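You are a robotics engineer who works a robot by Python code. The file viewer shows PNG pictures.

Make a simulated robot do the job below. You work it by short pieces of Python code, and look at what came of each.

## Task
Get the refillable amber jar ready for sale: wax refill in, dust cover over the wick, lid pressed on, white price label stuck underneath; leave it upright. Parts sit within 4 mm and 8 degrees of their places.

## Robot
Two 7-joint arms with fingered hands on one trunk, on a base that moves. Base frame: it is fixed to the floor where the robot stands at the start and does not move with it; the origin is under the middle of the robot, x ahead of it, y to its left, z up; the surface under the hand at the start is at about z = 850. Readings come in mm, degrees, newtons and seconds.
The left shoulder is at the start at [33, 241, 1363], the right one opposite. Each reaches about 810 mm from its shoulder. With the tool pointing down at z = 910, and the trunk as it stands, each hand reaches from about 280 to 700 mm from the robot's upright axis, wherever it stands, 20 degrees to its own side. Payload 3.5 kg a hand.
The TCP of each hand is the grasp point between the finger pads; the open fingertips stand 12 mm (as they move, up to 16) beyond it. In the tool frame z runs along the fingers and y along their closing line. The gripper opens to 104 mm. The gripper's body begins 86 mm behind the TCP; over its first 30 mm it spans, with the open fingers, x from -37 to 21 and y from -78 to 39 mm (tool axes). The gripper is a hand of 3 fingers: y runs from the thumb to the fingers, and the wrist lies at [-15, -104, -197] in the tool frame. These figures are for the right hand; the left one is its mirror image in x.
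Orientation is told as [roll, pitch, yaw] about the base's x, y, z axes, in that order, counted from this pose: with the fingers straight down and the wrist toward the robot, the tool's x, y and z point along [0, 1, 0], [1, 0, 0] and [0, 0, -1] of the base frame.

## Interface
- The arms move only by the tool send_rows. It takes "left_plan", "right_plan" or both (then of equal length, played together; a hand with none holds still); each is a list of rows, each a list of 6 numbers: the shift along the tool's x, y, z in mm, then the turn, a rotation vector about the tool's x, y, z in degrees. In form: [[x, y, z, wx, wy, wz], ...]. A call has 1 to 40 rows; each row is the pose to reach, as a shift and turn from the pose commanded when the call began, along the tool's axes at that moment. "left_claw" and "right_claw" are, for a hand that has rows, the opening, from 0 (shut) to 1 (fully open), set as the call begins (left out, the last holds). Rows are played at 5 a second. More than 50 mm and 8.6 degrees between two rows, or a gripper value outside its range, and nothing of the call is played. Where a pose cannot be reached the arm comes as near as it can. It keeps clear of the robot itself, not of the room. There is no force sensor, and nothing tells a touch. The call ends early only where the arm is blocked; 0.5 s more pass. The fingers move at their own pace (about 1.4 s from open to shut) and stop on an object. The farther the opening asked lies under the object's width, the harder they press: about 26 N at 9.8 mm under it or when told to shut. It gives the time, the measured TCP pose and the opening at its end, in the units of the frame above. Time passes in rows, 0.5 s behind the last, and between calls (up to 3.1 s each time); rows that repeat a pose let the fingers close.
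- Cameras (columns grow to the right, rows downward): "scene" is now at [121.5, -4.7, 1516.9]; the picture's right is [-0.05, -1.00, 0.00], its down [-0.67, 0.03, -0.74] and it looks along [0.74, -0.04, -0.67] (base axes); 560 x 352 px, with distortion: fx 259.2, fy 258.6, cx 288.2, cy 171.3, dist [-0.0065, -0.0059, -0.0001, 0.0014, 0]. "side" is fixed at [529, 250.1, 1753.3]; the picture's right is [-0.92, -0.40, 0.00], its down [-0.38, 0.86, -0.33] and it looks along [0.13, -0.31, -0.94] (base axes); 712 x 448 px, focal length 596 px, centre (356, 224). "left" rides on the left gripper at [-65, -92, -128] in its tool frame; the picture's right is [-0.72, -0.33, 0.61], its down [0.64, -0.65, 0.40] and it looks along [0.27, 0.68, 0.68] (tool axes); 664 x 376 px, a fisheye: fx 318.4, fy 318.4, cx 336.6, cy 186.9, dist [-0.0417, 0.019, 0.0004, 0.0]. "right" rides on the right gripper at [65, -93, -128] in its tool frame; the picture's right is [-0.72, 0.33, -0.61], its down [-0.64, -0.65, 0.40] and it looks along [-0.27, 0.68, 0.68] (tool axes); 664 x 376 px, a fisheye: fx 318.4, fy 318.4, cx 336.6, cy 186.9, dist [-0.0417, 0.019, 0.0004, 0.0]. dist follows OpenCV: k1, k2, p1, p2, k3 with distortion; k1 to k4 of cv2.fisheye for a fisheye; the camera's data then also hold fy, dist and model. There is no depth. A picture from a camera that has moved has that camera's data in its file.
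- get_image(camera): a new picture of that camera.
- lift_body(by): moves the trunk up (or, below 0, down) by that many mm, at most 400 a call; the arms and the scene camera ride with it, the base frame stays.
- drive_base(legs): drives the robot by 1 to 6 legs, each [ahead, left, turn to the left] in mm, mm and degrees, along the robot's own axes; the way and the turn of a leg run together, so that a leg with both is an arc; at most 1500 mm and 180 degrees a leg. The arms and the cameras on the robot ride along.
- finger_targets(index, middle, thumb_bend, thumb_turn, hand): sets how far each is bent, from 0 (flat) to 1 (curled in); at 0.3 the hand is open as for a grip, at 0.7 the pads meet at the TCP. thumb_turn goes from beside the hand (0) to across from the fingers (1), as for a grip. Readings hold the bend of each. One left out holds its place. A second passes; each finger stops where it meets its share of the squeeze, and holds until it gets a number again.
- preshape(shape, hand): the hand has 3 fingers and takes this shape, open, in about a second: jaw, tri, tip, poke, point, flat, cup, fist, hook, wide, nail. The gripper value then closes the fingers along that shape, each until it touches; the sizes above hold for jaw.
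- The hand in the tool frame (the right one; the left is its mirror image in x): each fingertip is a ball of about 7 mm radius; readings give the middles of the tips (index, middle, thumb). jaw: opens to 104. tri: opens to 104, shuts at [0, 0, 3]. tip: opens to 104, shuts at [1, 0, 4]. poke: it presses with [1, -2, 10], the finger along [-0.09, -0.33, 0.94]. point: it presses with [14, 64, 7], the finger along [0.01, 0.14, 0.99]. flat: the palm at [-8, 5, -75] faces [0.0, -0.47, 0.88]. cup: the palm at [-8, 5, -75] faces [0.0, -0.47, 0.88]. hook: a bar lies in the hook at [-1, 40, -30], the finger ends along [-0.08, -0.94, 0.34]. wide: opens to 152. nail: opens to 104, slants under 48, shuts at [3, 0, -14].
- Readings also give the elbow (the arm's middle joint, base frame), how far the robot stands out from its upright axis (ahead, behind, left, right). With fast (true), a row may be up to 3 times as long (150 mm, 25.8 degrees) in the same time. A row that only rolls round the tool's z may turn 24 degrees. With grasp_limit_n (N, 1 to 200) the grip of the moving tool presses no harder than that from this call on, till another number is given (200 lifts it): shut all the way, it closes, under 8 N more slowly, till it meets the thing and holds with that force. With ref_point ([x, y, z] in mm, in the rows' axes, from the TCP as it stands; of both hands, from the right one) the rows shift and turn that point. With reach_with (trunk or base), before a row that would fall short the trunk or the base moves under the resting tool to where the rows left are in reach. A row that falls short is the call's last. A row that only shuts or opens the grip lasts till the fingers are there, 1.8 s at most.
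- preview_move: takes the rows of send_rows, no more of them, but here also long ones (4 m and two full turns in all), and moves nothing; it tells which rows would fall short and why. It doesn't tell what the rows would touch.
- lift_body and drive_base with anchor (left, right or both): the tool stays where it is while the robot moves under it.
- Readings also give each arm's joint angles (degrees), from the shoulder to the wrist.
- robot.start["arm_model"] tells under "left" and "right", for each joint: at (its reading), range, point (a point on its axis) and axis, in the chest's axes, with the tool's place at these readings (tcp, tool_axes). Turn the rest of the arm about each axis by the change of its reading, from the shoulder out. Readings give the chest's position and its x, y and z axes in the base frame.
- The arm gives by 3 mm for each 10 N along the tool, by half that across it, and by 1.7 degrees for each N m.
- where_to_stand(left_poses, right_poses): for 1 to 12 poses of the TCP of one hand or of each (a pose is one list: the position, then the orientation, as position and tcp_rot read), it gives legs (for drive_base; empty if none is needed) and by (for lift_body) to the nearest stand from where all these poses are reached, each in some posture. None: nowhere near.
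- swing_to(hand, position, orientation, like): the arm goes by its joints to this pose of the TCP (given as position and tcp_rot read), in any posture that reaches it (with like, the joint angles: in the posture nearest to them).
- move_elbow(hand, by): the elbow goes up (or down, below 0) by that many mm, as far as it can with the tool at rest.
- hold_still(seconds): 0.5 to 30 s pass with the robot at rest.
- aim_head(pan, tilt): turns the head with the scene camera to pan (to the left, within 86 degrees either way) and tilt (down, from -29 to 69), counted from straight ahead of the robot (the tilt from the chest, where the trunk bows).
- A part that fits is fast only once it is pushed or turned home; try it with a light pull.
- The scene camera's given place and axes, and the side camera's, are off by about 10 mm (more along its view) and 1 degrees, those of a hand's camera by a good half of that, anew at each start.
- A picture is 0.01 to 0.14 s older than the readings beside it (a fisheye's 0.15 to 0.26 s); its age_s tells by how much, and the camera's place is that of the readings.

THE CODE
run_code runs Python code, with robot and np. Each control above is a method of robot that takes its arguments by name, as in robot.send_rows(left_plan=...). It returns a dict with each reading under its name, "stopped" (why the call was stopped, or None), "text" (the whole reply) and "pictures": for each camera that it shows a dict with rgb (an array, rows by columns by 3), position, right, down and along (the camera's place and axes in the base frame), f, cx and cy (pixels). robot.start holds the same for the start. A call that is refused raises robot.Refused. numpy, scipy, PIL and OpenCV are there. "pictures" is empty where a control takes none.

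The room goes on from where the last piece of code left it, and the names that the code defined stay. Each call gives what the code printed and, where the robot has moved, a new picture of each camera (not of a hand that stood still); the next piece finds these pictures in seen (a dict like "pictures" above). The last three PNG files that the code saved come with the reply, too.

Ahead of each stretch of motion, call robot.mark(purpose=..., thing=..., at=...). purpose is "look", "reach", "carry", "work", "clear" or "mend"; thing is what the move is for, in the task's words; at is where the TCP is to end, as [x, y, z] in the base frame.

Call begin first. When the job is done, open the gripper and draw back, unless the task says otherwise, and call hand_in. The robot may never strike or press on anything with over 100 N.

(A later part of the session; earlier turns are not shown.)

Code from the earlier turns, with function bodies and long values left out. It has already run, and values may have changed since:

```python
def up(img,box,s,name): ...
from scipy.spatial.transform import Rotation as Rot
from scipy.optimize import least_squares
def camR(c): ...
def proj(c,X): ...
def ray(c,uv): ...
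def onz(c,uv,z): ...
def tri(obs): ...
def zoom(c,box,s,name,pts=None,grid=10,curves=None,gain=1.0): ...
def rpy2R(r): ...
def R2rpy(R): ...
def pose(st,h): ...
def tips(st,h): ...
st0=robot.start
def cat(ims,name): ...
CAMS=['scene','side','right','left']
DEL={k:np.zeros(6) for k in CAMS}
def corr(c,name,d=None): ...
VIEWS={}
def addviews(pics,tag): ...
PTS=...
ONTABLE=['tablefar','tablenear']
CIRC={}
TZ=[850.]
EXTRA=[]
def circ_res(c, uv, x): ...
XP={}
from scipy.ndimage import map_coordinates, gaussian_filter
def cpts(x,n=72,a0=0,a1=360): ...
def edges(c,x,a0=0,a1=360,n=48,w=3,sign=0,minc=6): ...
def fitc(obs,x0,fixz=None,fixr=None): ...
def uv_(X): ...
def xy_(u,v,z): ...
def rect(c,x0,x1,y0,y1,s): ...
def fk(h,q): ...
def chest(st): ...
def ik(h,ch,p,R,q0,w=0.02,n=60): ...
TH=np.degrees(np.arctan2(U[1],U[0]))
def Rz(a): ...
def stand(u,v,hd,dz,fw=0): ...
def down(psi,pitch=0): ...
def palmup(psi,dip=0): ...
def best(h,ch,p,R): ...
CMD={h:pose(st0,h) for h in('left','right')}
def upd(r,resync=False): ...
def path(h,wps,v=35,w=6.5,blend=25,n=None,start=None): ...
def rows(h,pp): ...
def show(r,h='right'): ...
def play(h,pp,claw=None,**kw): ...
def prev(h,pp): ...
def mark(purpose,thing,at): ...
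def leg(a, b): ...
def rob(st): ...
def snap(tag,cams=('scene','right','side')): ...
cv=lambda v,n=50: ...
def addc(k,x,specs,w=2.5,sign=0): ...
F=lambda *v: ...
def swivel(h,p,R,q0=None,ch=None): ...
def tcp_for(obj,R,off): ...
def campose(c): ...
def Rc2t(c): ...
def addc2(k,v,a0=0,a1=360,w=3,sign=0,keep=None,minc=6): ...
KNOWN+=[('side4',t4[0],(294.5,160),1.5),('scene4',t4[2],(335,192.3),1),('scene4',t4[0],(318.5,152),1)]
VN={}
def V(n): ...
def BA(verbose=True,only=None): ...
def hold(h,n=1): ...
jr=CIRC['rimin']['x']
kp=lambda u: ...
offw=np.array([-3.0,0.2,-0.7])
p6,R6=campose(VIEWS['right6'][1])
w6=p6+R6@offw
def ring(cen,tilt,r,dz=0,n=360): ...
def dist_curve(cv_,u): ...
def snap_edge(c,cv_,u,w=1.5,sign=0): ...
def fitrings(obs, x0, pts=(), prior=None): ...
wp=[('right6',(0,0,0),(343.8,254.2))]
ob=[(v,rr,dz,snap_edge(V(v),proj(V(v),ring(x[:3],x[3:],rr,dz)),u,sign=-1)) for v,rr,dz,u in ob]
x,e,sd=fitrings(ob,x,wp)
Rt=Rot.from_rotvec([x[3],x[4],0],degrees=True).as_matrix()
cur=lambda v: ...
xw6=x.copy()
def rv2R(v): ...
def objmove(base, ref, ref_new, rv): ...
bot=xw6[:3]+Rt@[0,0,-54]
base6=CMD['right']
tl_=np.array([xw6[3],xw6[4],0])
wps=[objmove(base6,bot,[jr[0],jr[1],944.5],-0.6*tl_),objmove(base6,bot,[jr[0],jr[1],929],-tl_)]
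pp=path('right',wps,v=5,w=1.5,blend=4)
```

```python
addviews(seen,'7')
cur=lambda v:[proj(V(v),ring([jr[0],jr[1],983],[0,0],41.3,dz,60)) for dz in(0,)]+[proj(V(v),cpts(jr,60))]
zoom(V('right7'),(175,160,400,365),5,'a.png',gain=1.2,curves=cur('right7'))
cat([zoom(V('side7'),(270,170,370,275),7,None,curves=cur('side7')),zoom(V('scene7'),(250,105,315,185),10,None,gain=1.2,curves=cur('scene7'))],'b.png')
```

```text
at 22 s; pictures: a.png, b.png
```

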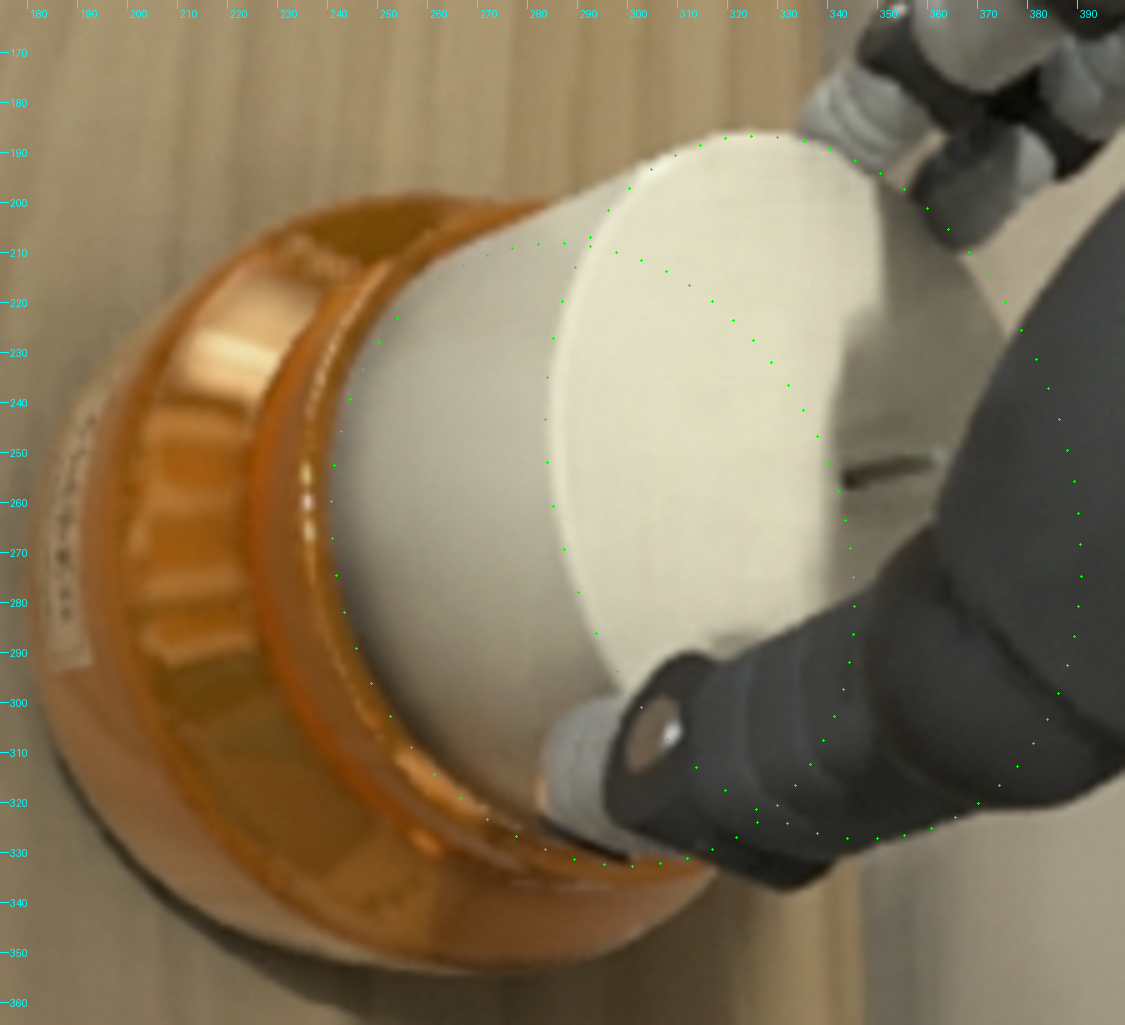

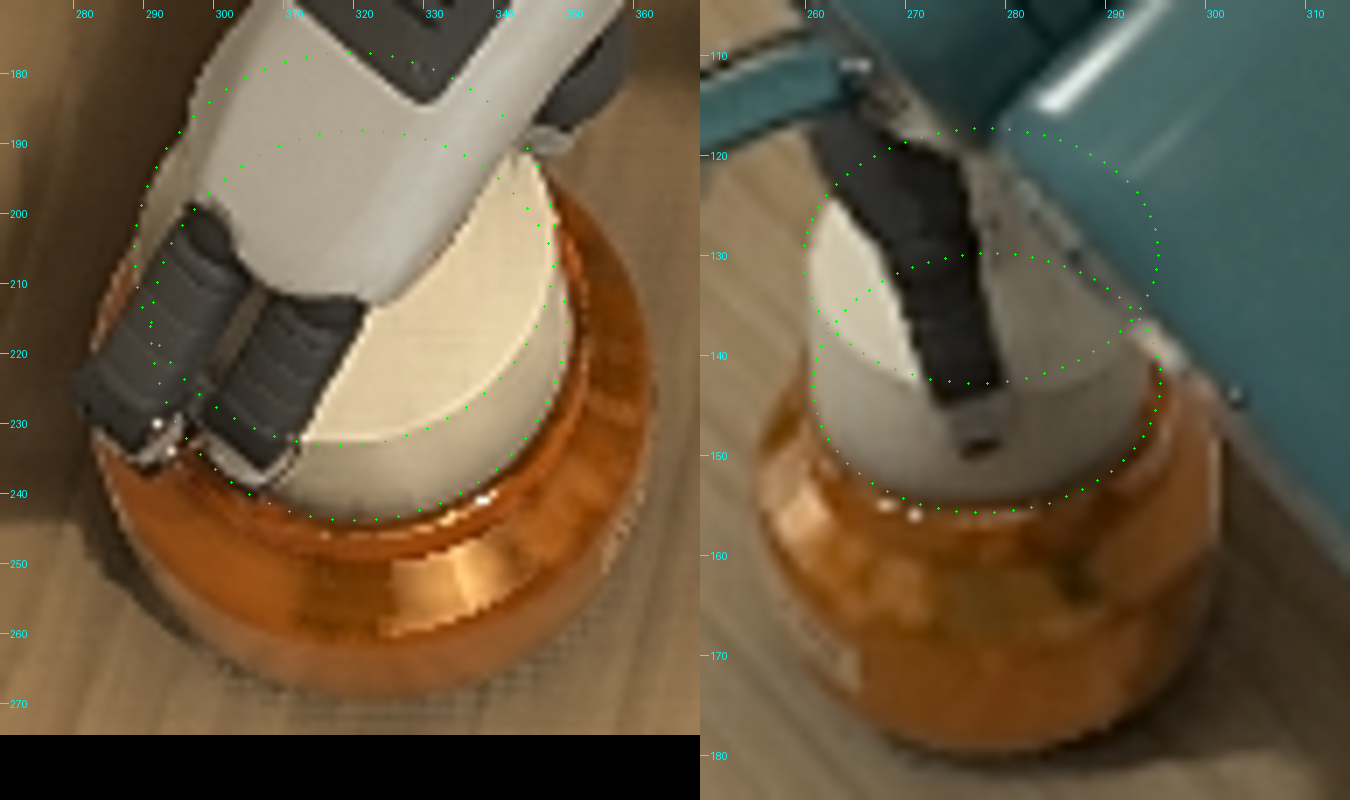

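```python
p,R=CMD['right']
pp=path('right',[(p+[0,0,-29.5],R)],v=9)
mark('carry','wax refill',pp[-1][0]); r=play('right',pp)
if r['stopped'] is None:
    mark('clear','wax refill',pp[-1][0]); r=play('right',hold('right',2),claw=0.88)
```

```text
t 23.7 stopped None | right [690.4   1.2 954.1] uv [466.13 207.96 954.1 ] rot [-4.7, -1.5, 72.5] w 74.5 err [ 0.7  -1.76  0.77] [-0.    0.08  0.08]
   q [22.6, 12.4, -17.3, 112.4, -10.3, -98.5, 34.6] elbow [ 490. -121. 1012.] tips [[6.0, 43.1, 4.8], [-11.1, 46.5, 4.6], [-0.8, -45.3, 2.6]] bend [0.42, 0.4, 0.42, 0.99] chest [488.1, -481.7, 1284.4]
t 25.1 stopped None | right [689.2   4.3 953.7] uv [465.51 211.22 953.7 ] rot [-4.7, -1.5, 72.6] w 91.4 err [-0.5   1.34  0.37] [-0.    0.08  0.18]
   q [22.7, 12.3, -17.4, 112.2, -10.3, -98.5, 34.6] elbow [ 486. -120. 1010.] tips [[7.2, 52.4, 3.6], [-11.3, 53.0, 4.2], [0.2, -54.4, 3.2]] bend [0.35, 0.35, 0.35, 0.98] chest [487.9, -481.8, 1284.4]
at 25 s; pictures: scene, right, side
```

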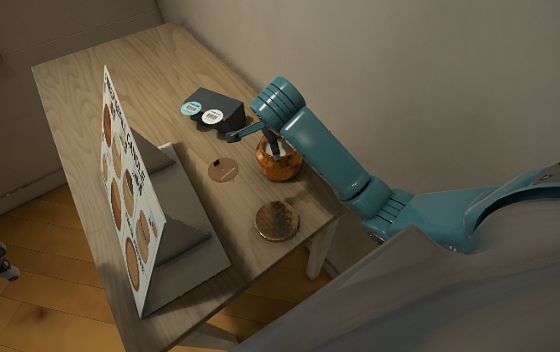

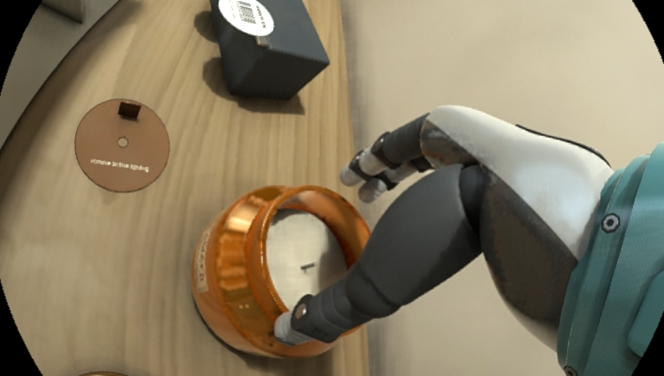

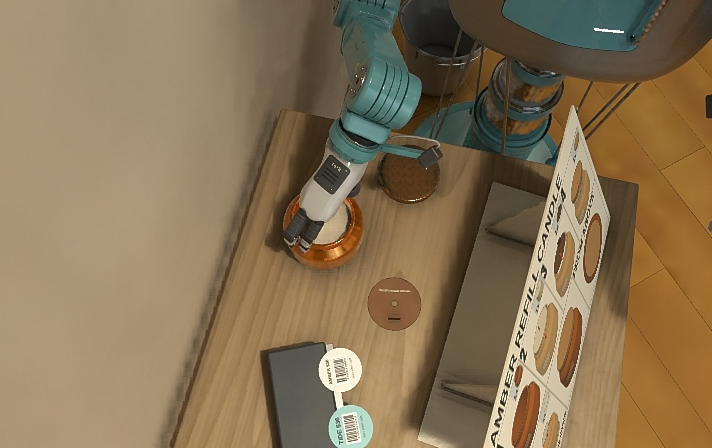

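```python
addviews(seen,'8')
cat([zoom(V('right8'),(70,90,175,198),7,None,gain=1.2),zoom(V('right8'),(250,180,375,320),6,None,gain=1.2,curves=[proj(V('right8'),cpts(jr,60))])],'a.png')
cat([zoom(V('right8'),(112,94,146,126),16,None,grid=5,gain=1.3),zoom(V('right6'),(104,128,138,160),16,None,grid=5,gain=1.3),zoom(V('right8'),(292,252,324,284),16,None,grid=5,gain=1.3)],'b.png')
```

```text
at 25 s; pictures: a.png, b.png
```

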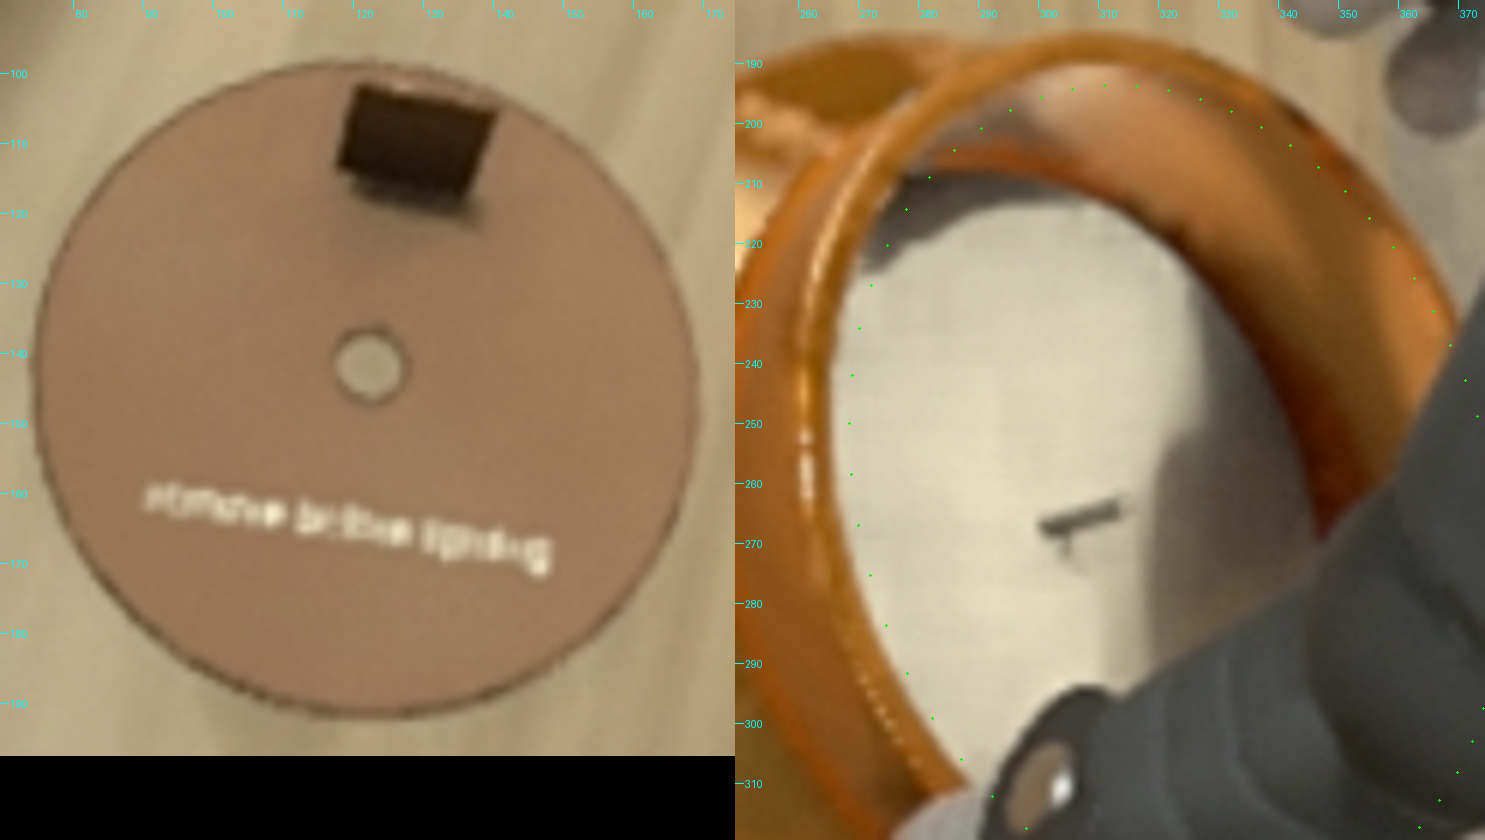

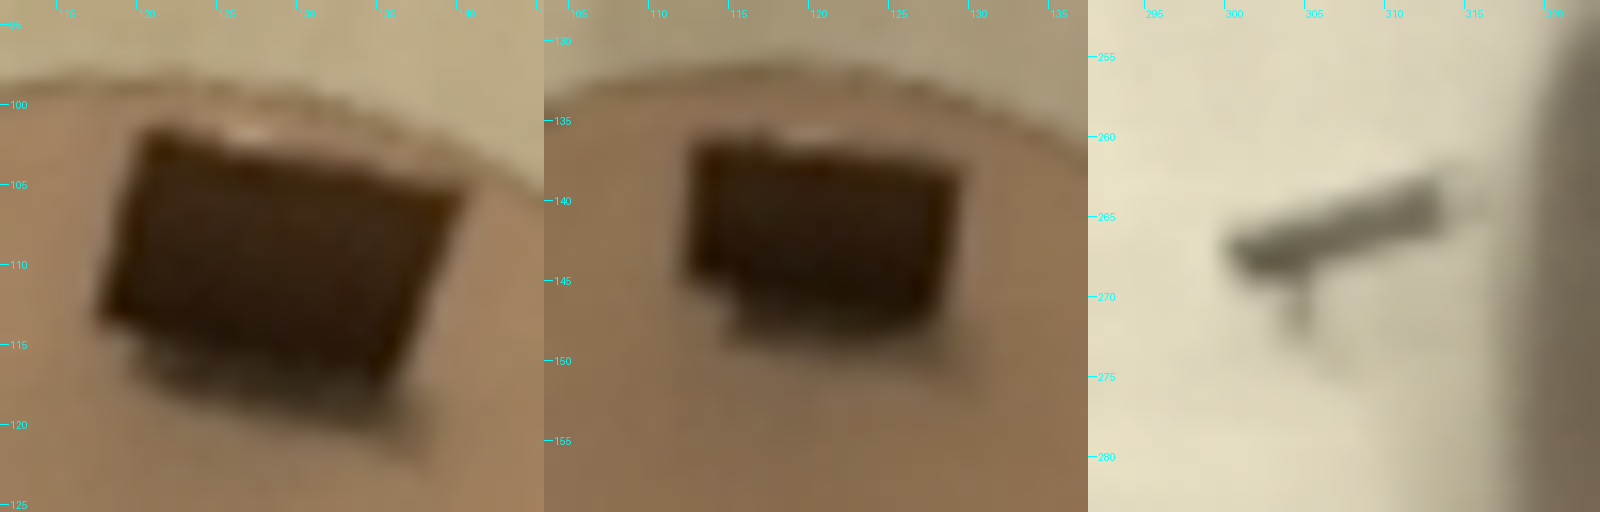

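```python
def outline(v):
    x=[jr[0],jr[1],868,59.5]; u=edges(V(v),x,60,170,n=25,w=3); return fitc([(V(v),u)],x,fixz=868,fixr=59.5)
for v in('side0','side3','side6','side7','side8'): print(v,*outline(v))
cvr=CIRC['cover']['x']
for v in('right3','right6','right7','right8'):
    u=edges(V(v),cvr,n=60,w=4); print(v,*fitc([(V(v),u)],cvr,fixr=cvr[3]),fitc([(V(v),u)],cvr,fixz=cvr[2])[0],cvr)
tabo={'right3':[(198.3,144.6),(209.5,150.5),(201.5,137.7),(213.3,143.7)],'scene3':[(214.6,166),(219.2,162),(212.7,162.3),(218,158.3)],'right8':[(117.3,113.7),(135.5,118),(120.5,101.3),(141,105.4)],'right6':[(112,145.3),(128.2,147.5),(112.6,135.8),(130,137.7)]}
def tabc(x,c0=cvr[:3]):
    a=np.radians(x[0]); e=np.array([np.cos(a),np.sin(a),0]); l=np.array([-e[1],e[0],0])
    return np.array([c0+e*x[1]+l*s*x[2]/2+[0,0,h] for h in(0,x[3]) for s in(1,-1)])
def f(x):
    r=[]
    for v,u in tabo.items():
        hole={'right3':(196.8,162.6),'scene3':(222.4,169),'right8':(122.4,141.8),'right6':None}[v]
        if hole is None: continue
        r.append((proj(V(v),tabc(x))-proj(V(v),cvr[:3])-(np.array(u)-hole)).ravel())
    c_s=proj(V('side0'),tabc(x))-proj(V('side0'),cvr[:3]); r.append(((c_s[:2]+c_s[2:])/2-(np.array([(400,318.3),(387.3,318.3)])-(393.8,303))).ravel())
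    return np.concatenate(r)
s=least_squares(f,[114,24,19,18]); print(s.x,s.fun.round(1)); TAB=s.x
print(onz(V('right8'),[(302,267.3)],913),onz(V('right8'),[(312,264.5)],928))
cat([zoom(V('side0'),(275,178,370,275),7,None),zoom(V('side8'),(275,178,370,275),7,None)],'a.png')
```

```text
side0 [699.81   1.57 868.    59.5 ] 0.5149336474139646
side3 [699.79   1.53 868.    59.5 ] 0.534609980740025
side6 [699.96   1.5  868.    59.5 ] 0.5452613800902042
side7 [699.7   1.3 868.   59.5] 0.6421665766467282
side8 [699.83   0.75 868.    59.5 ] 0.7838251284494121
right3 [557.59  54.93 848.71  41.53] 0.5889133359410045 [557.43  55.45 847.84  41.63] [557.54  55.77 847.84  41.53]
right6 [556.12  57.98 850.03  41.53] 1.4101851121233326 [555.69  58.98 847.84  41.85] [557.54  55.77 847.84  41.53]
right7 [556.59  57.27 849.88  41.53] 1.2794862755800682 [556.32  58.28 847.84  41.85] [557.54  55.77 847.84  41.53]
right8 [555.79  56.97 849.74  41.53] 0.9081669452659279 [555.52  58.03 847.84  41.87] [557.54  55.77 847.84  41.53]
[111.33  24.6   17.4   17.48] [-0.2  0.1  0.2  0.4  0.5 -0.3  0.6  0.2 -0.5  0.2 -0.2  0.4 -0.1 -0.  -0.4  0.2 -0.2  0.1  0.6 -0.5 -0.   0.1 -0.6  0.2 -0.5 -0.   0.6 -0.6]
[[699.1    0.21 913.  ]] [[695.9   -1.99 928.  ]]
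at 25 s; pictures: a.png
```

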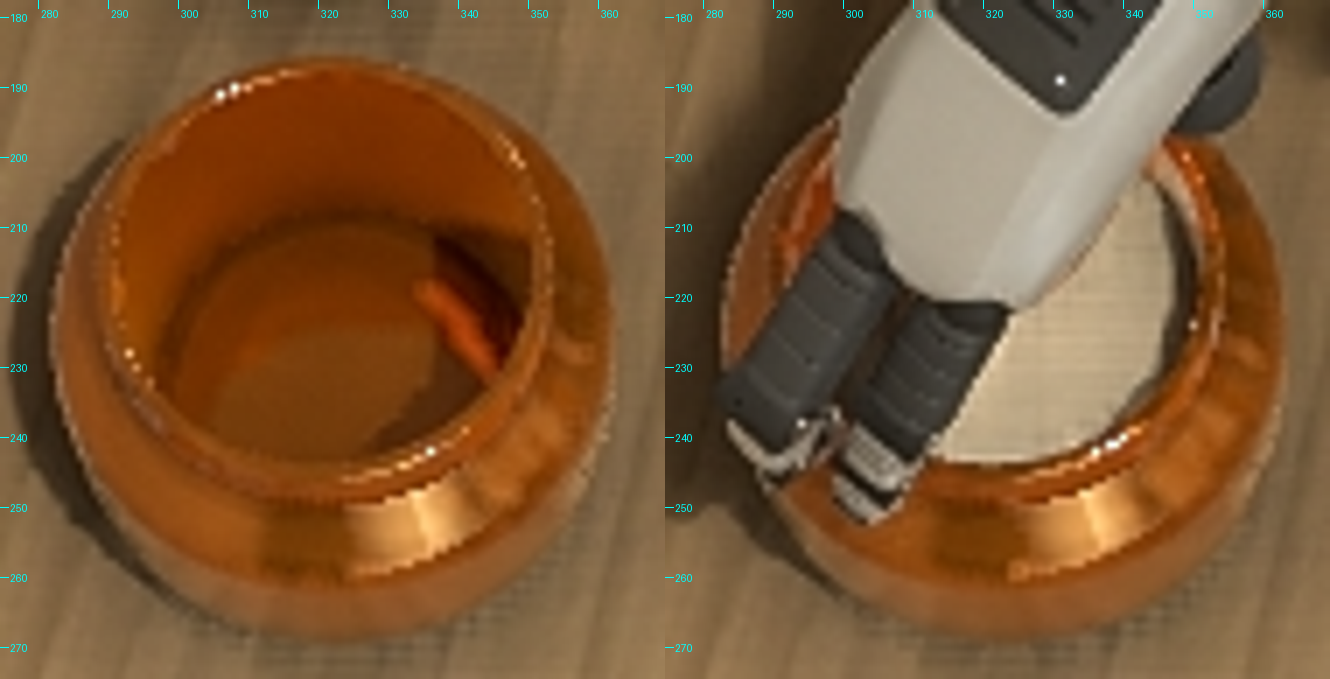

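```python
lp=[tri([(V('scene0'),(282,202)),(V('right0'),(175.3,94.8)),(V('left1'),(574.8,133.3))])]
print(lp)
zoom(V('right8'),(185,215,225,300),10,'a.png',gain=1.3)
def hit_cyl(c,uv,cen,r):
    d=ray(c,uv)[0]; o=c['position'][:2]-np.array(cen[:2]); a=d[:2]@d[:2]; b=o@d[:2]; t=(-b-np.sqrt(b*b-a*(o@o-r*r)))/a; X=c['position']+t*d
    return X.round(1),round(np.degrees(np.arctan2(X[1]-cen[1],X[0]-cen[0]))%360,1)
for v,uv in[('scene0',(282,202)),('right0',(175.3,94.8)),('left1',(574.8,133.3))]: print(v,hit_cyl(V(v),uv,jr,59.5))
tabdir=np.array([np.cos(np.radians(TAB[0])),np.sin(np.radians(TAB[0])),0])
ptab=cvr[:3]+tabdir*TAB[1]+[0,0,11.5]
for lean in(0,-10,-20,10):
    print('lean',lean)
    Rl=rv2R([0,lean,0])
    print('  pick',*swivel('right',ptab+[0,0,4],down(TAB[0]-TH)@Rl))
    for z in(965,935):
        print('  jar',z,*swivel('right',[jr[0]+24.3,jr[1]+4,z],down(0)@Rl))
```

```text
[(array([648.74,  -8.19, 881.17]), [[-0.1, -0.7], [0.2, -0.2], [0.9, 1.3]])]
scene0 (array([642.2,  -8.3, 885.7]), np.float64(188.0))
right0 (array([642.7, -11.1, 888.3]), np.float64(190.6))
left1 (array([641.8,  -3.6, 893.4]), np.float64(183.4))
lean 0
  pick [36.0, 7.0, -29.0, 74.0, 15.0, -63.0, 10.0] [463.0, -55.0, 1041.0] range [[488.0, 63.0, 1270.0], [330.0, -66.0, 1047.0]]
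  jar 965 [33.0, -8.0, -4.0, 94.0, -47.0, -115.0, 68.0] [394.0, -60.0, 1035.0] range [[394.0, -60.0, 1035.0], [330.0, -59.0, 1052.0]]
  jar 935 [31.0, -3.0, -8.0, 91.0, -40.0, -114.0, 75.0] [414.0, -70.0, 1028.0] range [[414.0, -70.0, 1028.0], [326.0, -68.0, 1047.0]]
lean -10
  pick [37.0, 6.0, -34.0, 75.0, 4.0, -66.0, 14.0] [454.0, -52.0, 1042.0] range [[464.0, 67.0, 1272.0], [326.0, -75.0, 1042.0]]
  jar 965 [39.0, -14.0, 4.0, 83.0, -57.0, -114.0, 60.0] [370.0, -35.0, 1059.0] range [[370.0, -35.0, 1059.0], [331.0, -34.0, 1073.0]]
  jar 935 [37.0, -9.0, -2.0, 80.0, -49.0, -115.0, 67.0] [392.0, -43.0, 1048.0] range [[392.0, -43.0, 1048.0], [332.0, -41.0, 1066.0]]
lean -20
  pick [38.0, 5.0, -40.0, 73.0, -6.0, -68.0, 18.0] [444.0, -48.0, 1044.0] range [[438.0, 70.0, 1267.0], [320.0, -82.0, 1040.0]]
  jar 965 [46.0, -16.0, 10.0, 70.0, -65.0, -115.0, 56.0] [362.0, -11.0, 1085.0] range [[362.0, -11.0, 1085.0], [335.0, -9.0, 1097.0]]
  jar 935 [44.0, -13.0, 6.0, 67.0, -58.0, -114.0, 62.0] [377.0, -17.0, 1075.0] range [[377.0, -17.0, 1075.0], [337.0, -14.0, 1091.0]]
lean 10
  pick [36.0, 8.0, -24.0, 72.0, 26.0, -61.0, 6.0] [470.0, -56.0, 1042.0] range [[504.0, 58.0, 1265.0], [332.0, -53.0, 1056.0]]
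  jar 965 [27.0, -3.0, -8.0, 102.0, -41.0, -112.0, 76.0] [413.0, -87.0, 1017.0] range [[426.0, -86.0, 1018.0], [321.0, -86.0, 1037.0]]
  jar 935 [25.0, -4.0, -8.0, 100.0, -41.0, -108.0, 79.0] [410.0, -99.0, 1011.0] range [[463.0, -94.0, 1017.0], [326.0, -97.0, 1029.0]]
at 25 s; pictures: a.png
```

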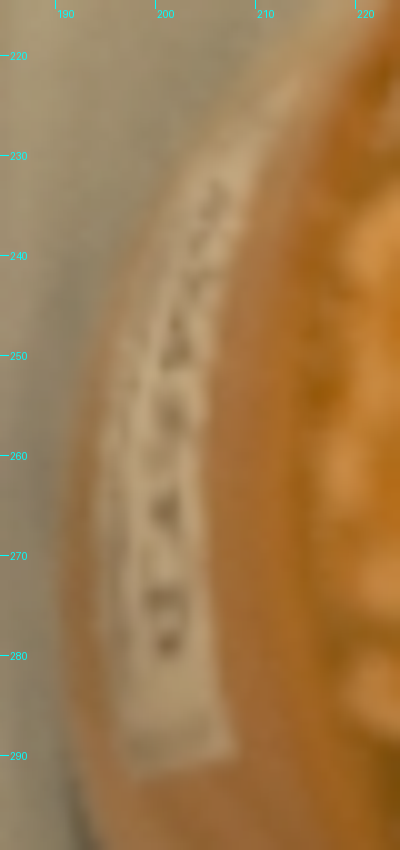

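```python
Rc=down(TAB[0]-TH)@rv2R([0,6,0])
p,R=CMD['right']
ph=ptab+[0,0,48]
pp=path('right',[(p+[0,0,38],R),(p*0.4+ph*0.6+[0,0,55],down(85)),(ph,Rc)],v=35,blend=30)
print([ (pp_[0]-p).round(0).tolist() for pp_ in pp])
r=prev('right',pp)
if 'fall short' not in r['text']:
    mark('reach','dust cover',ph); r=play('right',pp)
    r=upd(robot.preshape(shape='tip',hand='right')); show(r)
```

```text
[[-0.0, 0.0, 10.0], [-3.0, 2.0, 31.0], [-24.0, 13.0, 35.0], [-45.0, 24.0, 32.0], [-65.0, 35.0, 30.0], [-86.0, 46.0, 22.0], [-105.0, 56.0, 1.0], [-123.0, 66.0, -23.0], [-135.0, 72.0, -38.0], [-141.0, 76.0, -46.0]]
10 every row is in reach
right fingertips at the last pose, as now bent (base frame): [[522.0, 125.0, 904.0], [538.0, 132.0, 902.0], [567.0, 28.0, 904.0]]
t 27.6 stopped None | right [549.4  77.5 905.9] uv [341.15 308.37 905.9 ] rot [5.9, 0.0, 111.1] w 91.4 err [ 0.81 -1.18 -1.44] [ 0.04 -0.09 -0.23]
   q [39.0, 12.2, -30.1, 80.4, 24.3, -68.2, 13.8] elbow [ 489.  -48. 1050.] tips [[5.9, 53.2, 4.5], [-11.3, 53.0, 4.2], [0.2, -54.4, 3.2]] bend [0.35, 0.35, 0.35, 0.98] chest [487.9, -483.2, 1283.5]
t 28.5 stopped None | right [549.4  77.5 905.8] uv [341.15 308.37 905.8 ] rot [5.9, 0.0, 111.0] w 101.0 err [ 0.81 -1.18 -1.54] [ 0.04 -0.09 -0.33]
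   q [38.9, 12.2, -30.0, 80.4, 24.2, -68.2, 13.9] elbow [ 485.  -48. 1050.] tips [[1.2, 56.8, 2.5], [-8.7, -3.1, -45.8], [-0.6, -58.7, 1.7]] bend [0.31, 0.92, 0.3, 0.97] chest [487.8, -483.1, 1283.5]
at 29 s; pictures: scene, right, side
```

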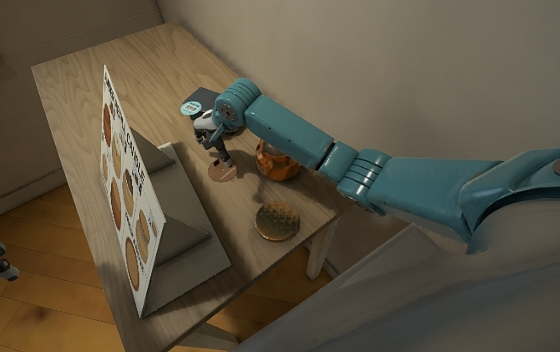

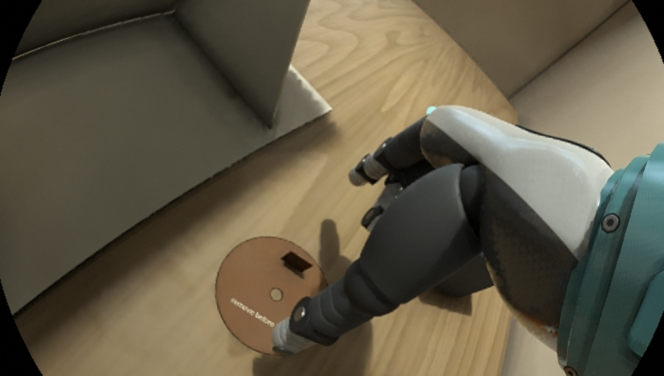

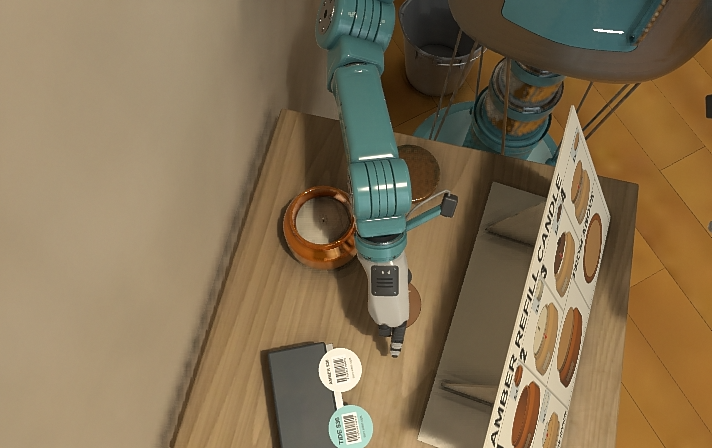

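```python
snap('9')
p9,R9=campose(VIEWS['right9'][1]); print(p9,R2rpy(R9),CMD['right'][0])
c=V('right9')
u=edges(c,cvr,n=90,w=4,sign=1); u=u[(u[:,0]-272)*0.95+(u[:,1]-330)<-3]
x1,e=fitc([(c,u)],cvr,fixr=cvr[3]); x2,e2=fitc([(c,u)],cvr,fixz=cvr[2]); print(x1,x2,e,cvr)
zoom(c,(205,225,335,365),7,'a.png',curves=[u],pts=list(proj(c,tabc(TAB)))+list(proj(c,cvr[:3])),gain=1.2)
zoom(V('side9'),(285,180,360,255),12,'b.png',grid=5,curves=[proj(V('side9'),cpts(jr,40)),proj(V('side9'),cpts([jr[0],jr[1],913,41.3],40))],pts=proj(V('side9'),[[jr[0],jr[1],913],[jr[0],jr[1],928]]),gain=1.3)
```

```text
[548.29  77.08 906.31] [  5.87   0.04 111.09] [548.59  78.68 907.34]
[556.26  56.32 850.34  41.53] [556.51  57.45 847.84  42.06] 0.779765431816953 [557.54  55.77 847.84  41.53]
at 29 s; pictures: a.png, b.png
```

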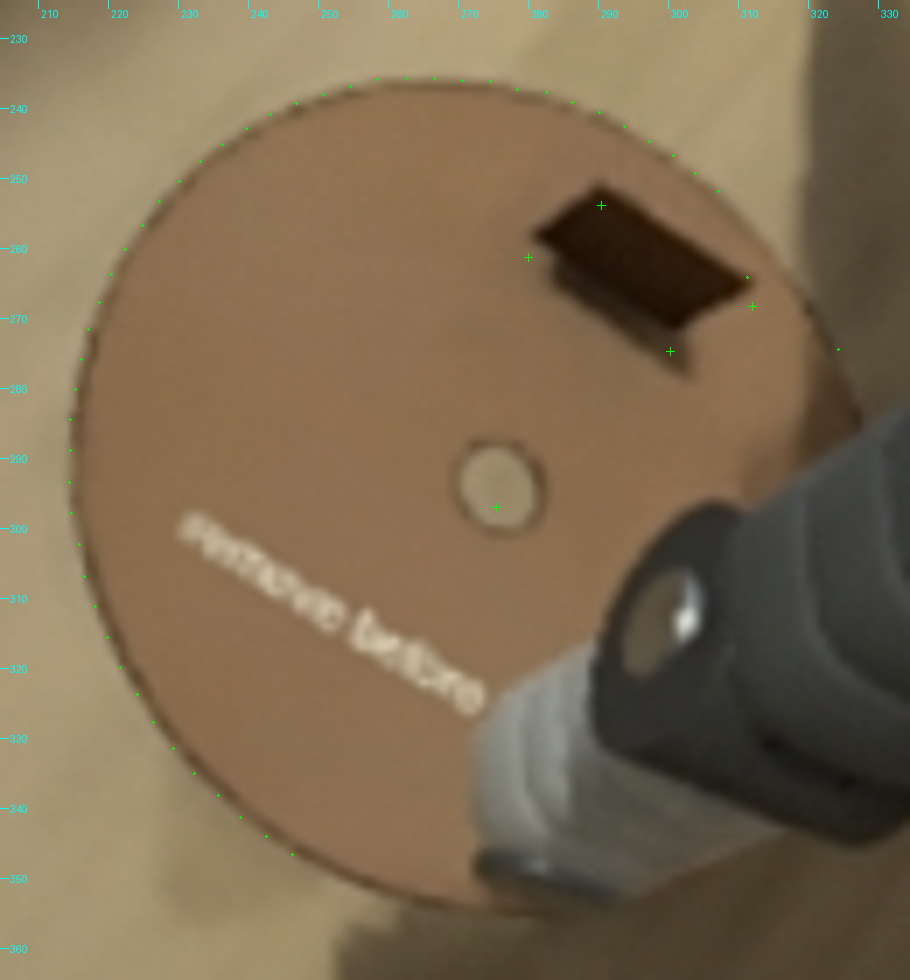

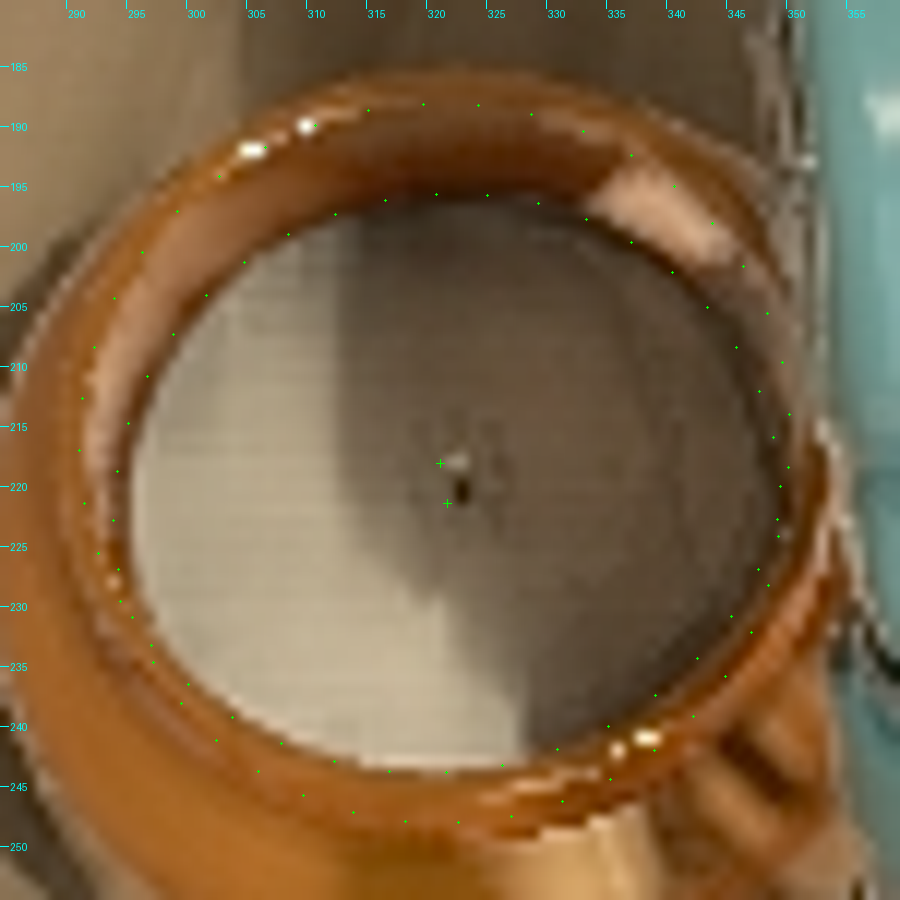

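```python
for v in('right6','right7','right8'): addc2('cover',v,w=4.5,sign=1)
addc2('cover','right9',w=5,sign=1,keep=lambda u:((u[:,0]-272)*0.95+(u[:,1]-330)<-3)&(u[:,0]<316))
for v in('right2','right3'): addc2('cover',v,w=3,sign=1)
for v in('right6','right7'): addc2('lab',v,w=4.5,sign=-1)
PTS['hole']+=[('right8',(122.4,141.8)),('right9',(275.7,294))]
VS=np.array([.9,.9,.9,.12,.12,.12])
import inspect
def BA(verbose=True,only=None):
    pn=list(PTS); cn=list(CIRC)
    used={v for k in pn for v,_ in PTS[k]}|{v for k in cn for v,_ in CIRC[k]['obs']}|{k[0] for k in KNOWN}
    vn=sorted(v for v in used if not v.startswith('side'))
    x0=np.concatenate([DEL[k] for k in CAMS]+[TZ]+[XP[k] if k in XP else tri([(V(v),uv) for v,uv in PTS[k]])[0] for k in pn]+[CIRC[k]['x'] for k in cn]+[VN.get(v,np.zeros(6)) for v in vn])
    def unpack(x):
        D={k:x[6*i:6*i+6] for i,k in enumerate(CAMS)}; tz=x[24]
        X={k:x[25+3*i:28+3*i] for i,k in enumerate(pn)}; o=25+3*len(pn)
        Cc={k:x[o+4*i:o+4*i+4] for i,k in enumerate(cn)}; o+=4*len(cn)
        return D,tz,X,Cc,{v:x[o+6*i:o+6*i+6] for i,v in enumerate(vn)}
    def res(x,det=False):
        D,tz,X,Cc,N=unpack(x); r=[]; info={}
        cams={n:corr(VIEWS[n][1],VIEWS[n][0],D[VIEWS[n][0]]+N.get(n,0)) for n in used}
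        for k in CAMS:
            s=np.array([6,6,10,.7,.7,.7])*(0.6 if k in('left','right') else 1); r.append(D[k]/s)
        for v in vn: r.append(N[v]/VS)
        r.append([(tz-850)/6])
        for v,Xk,uv,sg in KNOWN:
            cam=cams[v] if not v.startswith(('left','right')) else corr(VIEWS[v][1],VIEWS[v][0],D[VIEWS[v][0]])
            e=(proj(cam,Xk)[0]-uv); r.append(e/sg); info.setdefault('known '+v,[]).append(e.round(1).tolist())
        for k in pn:
            for v,uv in PTS[k]:
                e=(proj(cams[v],X[k])[0]-uv); r.append(e/0.6); info.setdefault(k,[]).append(e.round(1).tolist())
            if k in ONTABLE: r.append([(X[k][2]-tz)/1.0])
        for k in cn:
            for v,uv in CIRC[k]['obs']:
                e=circ_res(cams[v],uv,Cc[k]); r.append(e/0.5*np.sqrt(min(1,8/len(e)))); info.setdefault('c '+k,[]).append((v,round(float(np.sqrt(np.mean(e**2))),2)))
        for f in EXTRA: r.append(np.atleast_1d(f(tz,X,Cc)))
        return info if det else np.concatenate(r)
    s=least_squares(res,x0,loss='soft_l1',f_scale=2,x_scale='jac',max_nfev=5)
    D,tz,X,Cc,N=unpack(s.x); cov=np.linalg.pinv(s.jac.T@s.jac); sd=unpack(np.sqrt(np.diag(cov)))
    DEL.update(D); TZ[0]=tz; XP.update(X); VN.update(N)
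    for k in cn: CIRC[k]['x']=Cc[k]
    if verbose:
        info=res(s.x,True)
        for k in CAMS: print(k,D[k],sd[0][k])
        print('tz',tz,sd[1])
        for k in pn:
            if only is None or k in only: print(k,X[k],sd[2][k],info[k])
        for k in cn: print(k,Cc[k],sd[3][k],info['c '+k])
        for k in info:
            if k.startswith('known'): print(k,info[k])
        for v in vn: print(v,N[v],'world',camR(VIEWS[v][1]).T@N[v][:3])
# fingertips as the right camera sees them: tie them to the camera's own pose, not to the noisy TCP reading
pc0,Rc0=campose(VIEWS['right0'][1]); tr0=pc0+np.array(st0['right_fingertips'])@Rc0.T
KNOWN[:]=[k for k in KNOWN if k[0]!='right0']+[('right0',tr0[0],(352.5,171),2),('right0',tr0[1],(370,187),2),('right0',tr0[2],(285,341),4)]
BA(only=['wickbase','hole'])
```

```text
scene [-0.02  4.21  0.53  1.41  0.28  0.22] [1.93 1.87 1.53 0.17 0.16 0.16]
side [-0.   -3.59  5.74  0.48  0.37  0.22] [2.71 2.79 1.72 0.19 0.18 0.13]
right [ 0.86  2.58 -4.28  0.11  0.26  0.09] [0.72 0.79 0.93 0.13 0.12 0.14]
left [ 0.77 -2.76  0.38  0.19 -0.47  0.08] [1.03 0.95 1.36 0.18 0.21 0.2 ]
tz 848.139109178229 1.4034396181442623
wickbase [ 767.39 -125.4   902.49] [1.07 0.82 1.52] [[0.1, 0.1], [-0.0, -0.1], [0.4, -0.4], [-0.3, 0.2], [-0.2, -0.1], [0.1, -0.1], [0.3, 0.1], [-0.2, 0.1]]
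hole [556.03  56.6  851.44] [0.77 0.99 1.71] [[0.6, 0.4], [0.2, -1.4], [0.0, -0.8], [-0.2, -0.3], [-0.1, -1.5], [-0.3, -2.2], [0.3, -3.5]]
wax [ 766.53 -125.66  902.67   41.54] [0.92 0.75 1.3  0.19] [('side0', 0.15), ('scene0', 0.12), ('right0', 0.13), ('left0', 0.1), ('scene3', 0.32), ('right4', 0.4)]
lab [586.37 184.7  925.06  29.23] [0.8  0.86 1.21 0.13] [('side0', 0.15), ('right0', 0.2), ('scene1', 0.67), ('scene2', 0.08), ('scene3', 0.12), ('right2', 0.27), ('right3', 0.18), ('right6', 0.17), ('right7', 0.17)]
cover [557.02  56.1  849.13  41.32] [0.67 0.74 1.33 0.15] [('side0', 0.15), ('scene2', 0.23), ('scene3', 0.2), ('right4', 0.21), ('right6', 1.33), ('right7', 1.31), ('right8', 0.9), ('right9', 1.95), ('right2', 0.43), ('right3', 0.59)]
rimin [700.37   0.3  940.25  42.79] [0.74 0.67 1.11 0.15] [('right0', 0.26), ('left0', 0.24), ('scene0', 0.23), ('scene3', 0.2), ('side0', 0.61), ('right4', 0.41), ('right3', 0.78)]
known side0 [[0.7, -0.5], [0.2, -0.5], [1.7, 1.2]]
known scene0 [[-0.0, 0.9], [-0.3, 0.7], [-0.2, -0.8], [0.7, -1.2]]
known left0 [[1.3, -0.5], [0.8, -0.1], [-2.6, 0.5]]
known side3 [[-0.3, -0.5]]
known side4 [[1.3, -0.4]]
known scene4 [[-0.5, -0.0], [0.1, 0.6]]
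known right0 [[0.0, -0.0], [-0.4, 0.0], [1.8, -5.3]]
left0 [-0.1  -0.08 -0.06  0.02 -0.01  0.02] world [0.04 0.   0.13]
right0 [-0.16  0.09 -0.21 -0.05  0.12  0.03] world [-0.25  0.12  0.  ]
right2 [ 0.08 -0.25  0.11 -0.02 -0.   -0.03] world [-0.07  0.27  0.07]
right3 [-0.4  -0.74  0.43 -0.04 -0.04 -0.16] world [-0.7   0.59 -0.23]
right4 [ 0.9  -1.   -1.42 -0.1  -0.02 -0.03] world [-0.36  0.1   1.91]
right6 [-0.17  1.17  0.04  0.1   0.02  0.07] world [ 0.36 -0.95 -0.6 ]
right7 [-0.26  0.72  0.1   0.08  0.04  0.01] world [ 0.18 -0.55 -0.5 ]
right8 [ 0.04  0.73  0.51  0.1  -0.04  0.08] world [ 0.62 -0.3  -0.57]
right9 [ 0.25  1.26 -0.78  0.19 -0.06  0.09] world [ 1.19 -0.9   0.1 ]
scene0 [ 0.04 -0.09  0.11  0.01 -0.02  0.02] world [ 0.14 -0.05 -0.  ]
scene1 [-0.02 -0.11  0.03 -0.02  0.   -0.01] world [0.1  0.02 0.06]
scene2 [ 0.02 -0.04 -0.02 -0.01 -0.   -0.01] world [0.03 0.01 0.04]
scene3 [ 0.1   0.15 -0.2   0.01  0.    0.01] world [-0.02 -0.26  0.06]
scene4 [-0.15  0.18  0.04  0.03  0.03 -0.01] world [-0.19 -0.04 -0.14]
at 29 s; pictures: none, as the robot has not moved
```

```python
for v in('side0','side3','side6','side8'):
    u=edges(V(v),cvr,n=60,w=3,sign=1); print(v,*fitc([(V(v),u)],cvr,fixz=849))
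for v,u in CIRC['cover']['obs']:
    if v in('right6','right9','right8'): print(v,circ_res(V(v),u,CIRC['cover']['x']).round(1))
BA(only=['wickbase','hole'])
```

```text
side0 [557.06  56.02 849.    41.35] 0.1500708476185854
side3 [557.05  56.01 849.    41.36] 0.14590253725899527
side6 [557.05  56.01 849.    41.36] 0.14446902332289274
side8 [557.07  56.02 849.    41.36] 0.14889979597265587
right6 [ 0.1  0.1 -0.   0.  -0.3 -0.1 -0.1 -0.3 -0.2 -0.3 -0.3 -0.4 -0.4 -0.6 -0.5 -0.4 -0.8 -0.8 -0.7 -0.6  4.2  4.4  4.7  4.8  4.3  4.3 -0.6 -0.8 -0.7 -0.6 -0.6
 -0.5 -0.4 -0.4 -0.5 -0.4 -0.4 -0.2 -0.4 -0.1 -0.2 -0.1 -0.   0.3 -0.   0.1  0.1  0.3  0.3  0.2  0.2  0.3  0.1  0.3  0.1  0.1  0.1  0.4  0.   0.2  0.3  0.4
  0.1  0.2  0.1  0.2  0.1  0.3  0.1  0.4 -0.   0.2]
right8 [ 0.1 -0.   0.1  0.2  0.2 -0.1  0.  -0.2 -0.  -0.2 -0.2 -0.5 -0.4 -0.5 -0.5 -0.4 -0.7 -0.5 -0.6 -0.6  2.6  3.1  3.4  3.7  3.4 -0.3 -0.7 -0.6 -0.5 -0.2 -0.3
 -0.5 -0.2 -0.3 -0.3 -0.2 -0.2 -0.1 -0.3 -0.1  0.  -0.1  0.3  0.1 -0.1 -0.1  0.  -0.2 -0.1 -0.1  0.1 -0.  -0.1 -0.2 -0.   0.1 -0.3 -0.2 -0.2  0.  -0.1 -0.2
 -0.1 -0.1 -0.1 -0.   0.1  0.3 -0.1  0.1 -0.   0.1]
right9 [ 4.7  6.   7.4  0.2  0.4  0.5  0.8  0.7  1.1  1.2  0.8  1.1  1.3  1.3  1.2  1.4  1.2  1.1  1.2  1.   1.   1.   0.9  0.7  0.4  0.4 -0.2  0.1 -0.4 -0.3 -0.5
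 -0.5 -0.9 -1.1 -1.  -1.3 -1.5 -1.6]
scene [0.29 4.04 0.14 1.43 0.32 0.22] [1.93 1.88 1.53 0.17 0.16 0.16]
side [-0.04 -3.76  5.33  0.51  0.35  0.25] [2.71 2.8  1.72 0.19 0.18 0.13]
right [ 1.01  2.75 -4.48  0.07  0.3   0.06] [0.72 0.79 0.92 0.13 0.12 0.14]
left [ 0.82 -2.81  0.01  0.22 -0.45  0.07] [1.03 0.95 1.36 0.18 0.21 0.2 ]
tz 848.2483834383133 1.405049631657986
wickbase [ 767.23 -125.19  902.38] [1.07 0.82 1.53] [[0.1, 0.1], [-0.0, -0.1], [0.4, -0.4], [-0.3, 0.2], [-0.2, -0.1], [0.1, -0.1], [0.3, 0.1], [-0.3, 0.1]]
hole [556.6   56.19 850.22] [0.7  0.87 1.54] [[0.2, -0.0], [0.1, -0.0], [-0.0, 0.2], [0.3, -0.0], [-0.1, 0.0], [0.1, -0.1], [-0.1, -0.1]]
wax [ 766.37 -125.44  902.58   41.55] [0.92 0.75 1.31 0.19] [('side0', 0.15), ('scene0', 0.12), ('right0', 0.13), ('left0', 0.1), ('scene3', 0.32), ('right4', 0.4)]
lab [586.01 184.93 925.25  29.26] [0.79 0.86 1.21 0.13] [('side0', 0.16), ('right0', 0.2), ('scene1', 0.67), ('scene2', 0.08), ('scene3', 0.12), ('right2', 0.27), ('right3', 0.18), ('right6', 0.16), ('right7', 0.17)]
cover [556.67  56.22 849.27  41.34] [0.66 0.74 1.33 0.15] [('side0', 0.14), ('scene2', 0.22), ('scene3', 0.2), ('right4', 0.2), ('right6', 1.32), ('right7', 1.3), ('right8', 0.88), ('right9', 1.53), ('right2', 0.42), ('right3', 0.58)]
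rimin [700.14   0.52 940.25  42.8 ] [0.74 0.67 1.11 0.15] [('right0', 0.26), ('left0', 0.24), ('scene0', 0.22), ('scene3', 0.2), ('side0', 0.61), ('right4', 0.42), ('right3', 0.78)]
known side0 [[0.6, -0.5], [0.0, -0.5], [1.5, 1.0]]
known scene0 [[-0.1, 0.9], [-0.4, 0.6], [-0.3, -0.8], [0.8, -1.3]]
known left0 [[1.3, -0.5], [0.9, -0.2], [-2.7, 0.1]]
known side3 [[-0.3, -0.7]]
known side4 [[1.2, -0.6]]
known scene4 [[-0.5, -0.0], [0.2, 0.6]]
known right0 [[0.0, -0.0], [-0.4, -0.0], [1.8, -5.6]]
left0 [-0.12  0.02 -0.1   0.03 -0.01  0.02] world [-0.04  0.07  0.14]
right0 [-0.17  0.18 -0.14 -0.03  0.12  0.05] world [-0.26  0.05 -0.08]
right2 [ 0.12 -0.31  0.11 -0.03 -0.01 -0.03] world [-0.07  0.32  0.13]
right3 [-0.41 -0.98  0.51 -0.05 -0.05 -0.15] world [-0.86  0.78 -0.2 ]
right4 [ 0.72 -1.31 -1.16 -0.08 -0.02  0.  ] world [-0.51  0.48  1.75]
right6 [-0.27  1.19  0.1   0.08  0.02  0.04] world [ 0.33 -0.94 -0.71]
right7 [-0.36  0.59  0.16  0.06  0.04  0.  ] world [ 0.08 -0.42 -0.57]
right8 [ 0.11  0.72  0.45  0.04 -0.03  0.03] world [ 0.63 -0.32 -0.48]
right9 [ 0.3   0.43 -0.56  0.04 -0.04  0.03] world [ 0.56 -0.39  0.35]
scene0 [ 0.05 -0.07  0.11  0.02 -0.02  0.02] world [ 0.13 -0.06 -0.02]
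scene1 [-0.01 -0.1   0.03 -0.02 -0.   -0.01] world [0.09 0.01 0.05]
scene2 [ 0.02 -0.05 -0.03 -0.01 -0.   -0.01] world [0.03 0.01 0.05]
scene3 [ 0.08  0.14 -0.16  0.    0.01  0.01] world [-0.03 -0.22  0.04]
scene4 [-0.14  0.18  0.04  0.03  0.02 -0.01] world [-0.18 -0.04 -0.14]
at 29 s; pictures: none, as the robot has not moved
```

```python
CIRC['cover']['obs']=[(v,u[np.abs(circ_res(V(v),u,CIRC['cover']['x']))<2.3]) for v,u in CIRC['cover']['obs']]
BA(verbose=False); cvr=CIRC['cover']['x']; jr=CIRC['rimin']['x']; print(TZ,cvr,jr,DEL['right'])
def Vm(n): k,c=VIEWS[n]; return corr(c,k,DEL[k])     # mount correction only
def truepose(n):  # TCP pose that the fit gives for a right-camera view
    k,c=VIEWS[n]; return campose(corr(c,k,VN.get(n,np.zeros(6))))
pt9,Rt9=truepose('right9'); print('true',pt9,'cmd',CMD['right'][0])
def f(x):
    return (proj(V('right9'),tabc([x[0],x[1],TAB[2],TAB[3]],cvr[:3]))-np.array([(280,258),(301,272),(290.3,250.6),(312.5,265)])).ravel()
s=least_squares(f,TAB[:2]); print(s.x,s.fun.round(1))
ta=0.5*(s.x[0]+TAB[0]); tr_=0.5*(s.x[1]+TAB[1])
tabdir=np.array([np.cos(np.radians(ta)),np.sin(np.radians(ta)),0])
ptab=cvr[:3]+tabdir*tr_+[0,0,11.5]
Rc=down(ta-TH)@rv2R([0,6,0])
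pg=tcp_for(ptab,Rc,[0.7,0,3.8])+(CMD['right'][0]-pt9); print(pg)
mark('reach','dust cover',pg)
r=play('right',path('right',[(pg,Rc)],v=11),claw=0.22)
```

```text
[np.float64(848.5351868425719)] [556.71  56.24 849.56  41.47] [700.15   0.52 940.29  42.79] [ 1.06  2.8  -4.27  0.07  0.32  0.07]
true [548.84  76.75 906.  ] cmd [548.59  78.68 907.34]
[112.07  24.55] [ 0.1  0.3 -0.4 -0.3  0.4  0.1 -0.1  0. ]
[548.4   81.41 866.11]
t 30.2 stopped None | right [547.8  82.1 866.5] uv [340.41 313.18 866.5 ] rot [5.8, 0.0, 111.5] w 25.4 err [-0.6   0.69  0.39] [ 0.07 -0.19 -0.2 ]
   q [39.5, 12.7, -34.5, 72.4, 26.1, -59.4, 13.8] elbow [ 489.  -47. 1053.] tips [[1.1, 16.9, 3.1], [-9.1, -4.6, -47.0], [0.1, -20.6, 2.8]] bend [0.62, 0.93, 0.59, 1.0] chest [487.7, -483.3, 1283.4]
at 30 s; pictures: scene, right, side
```

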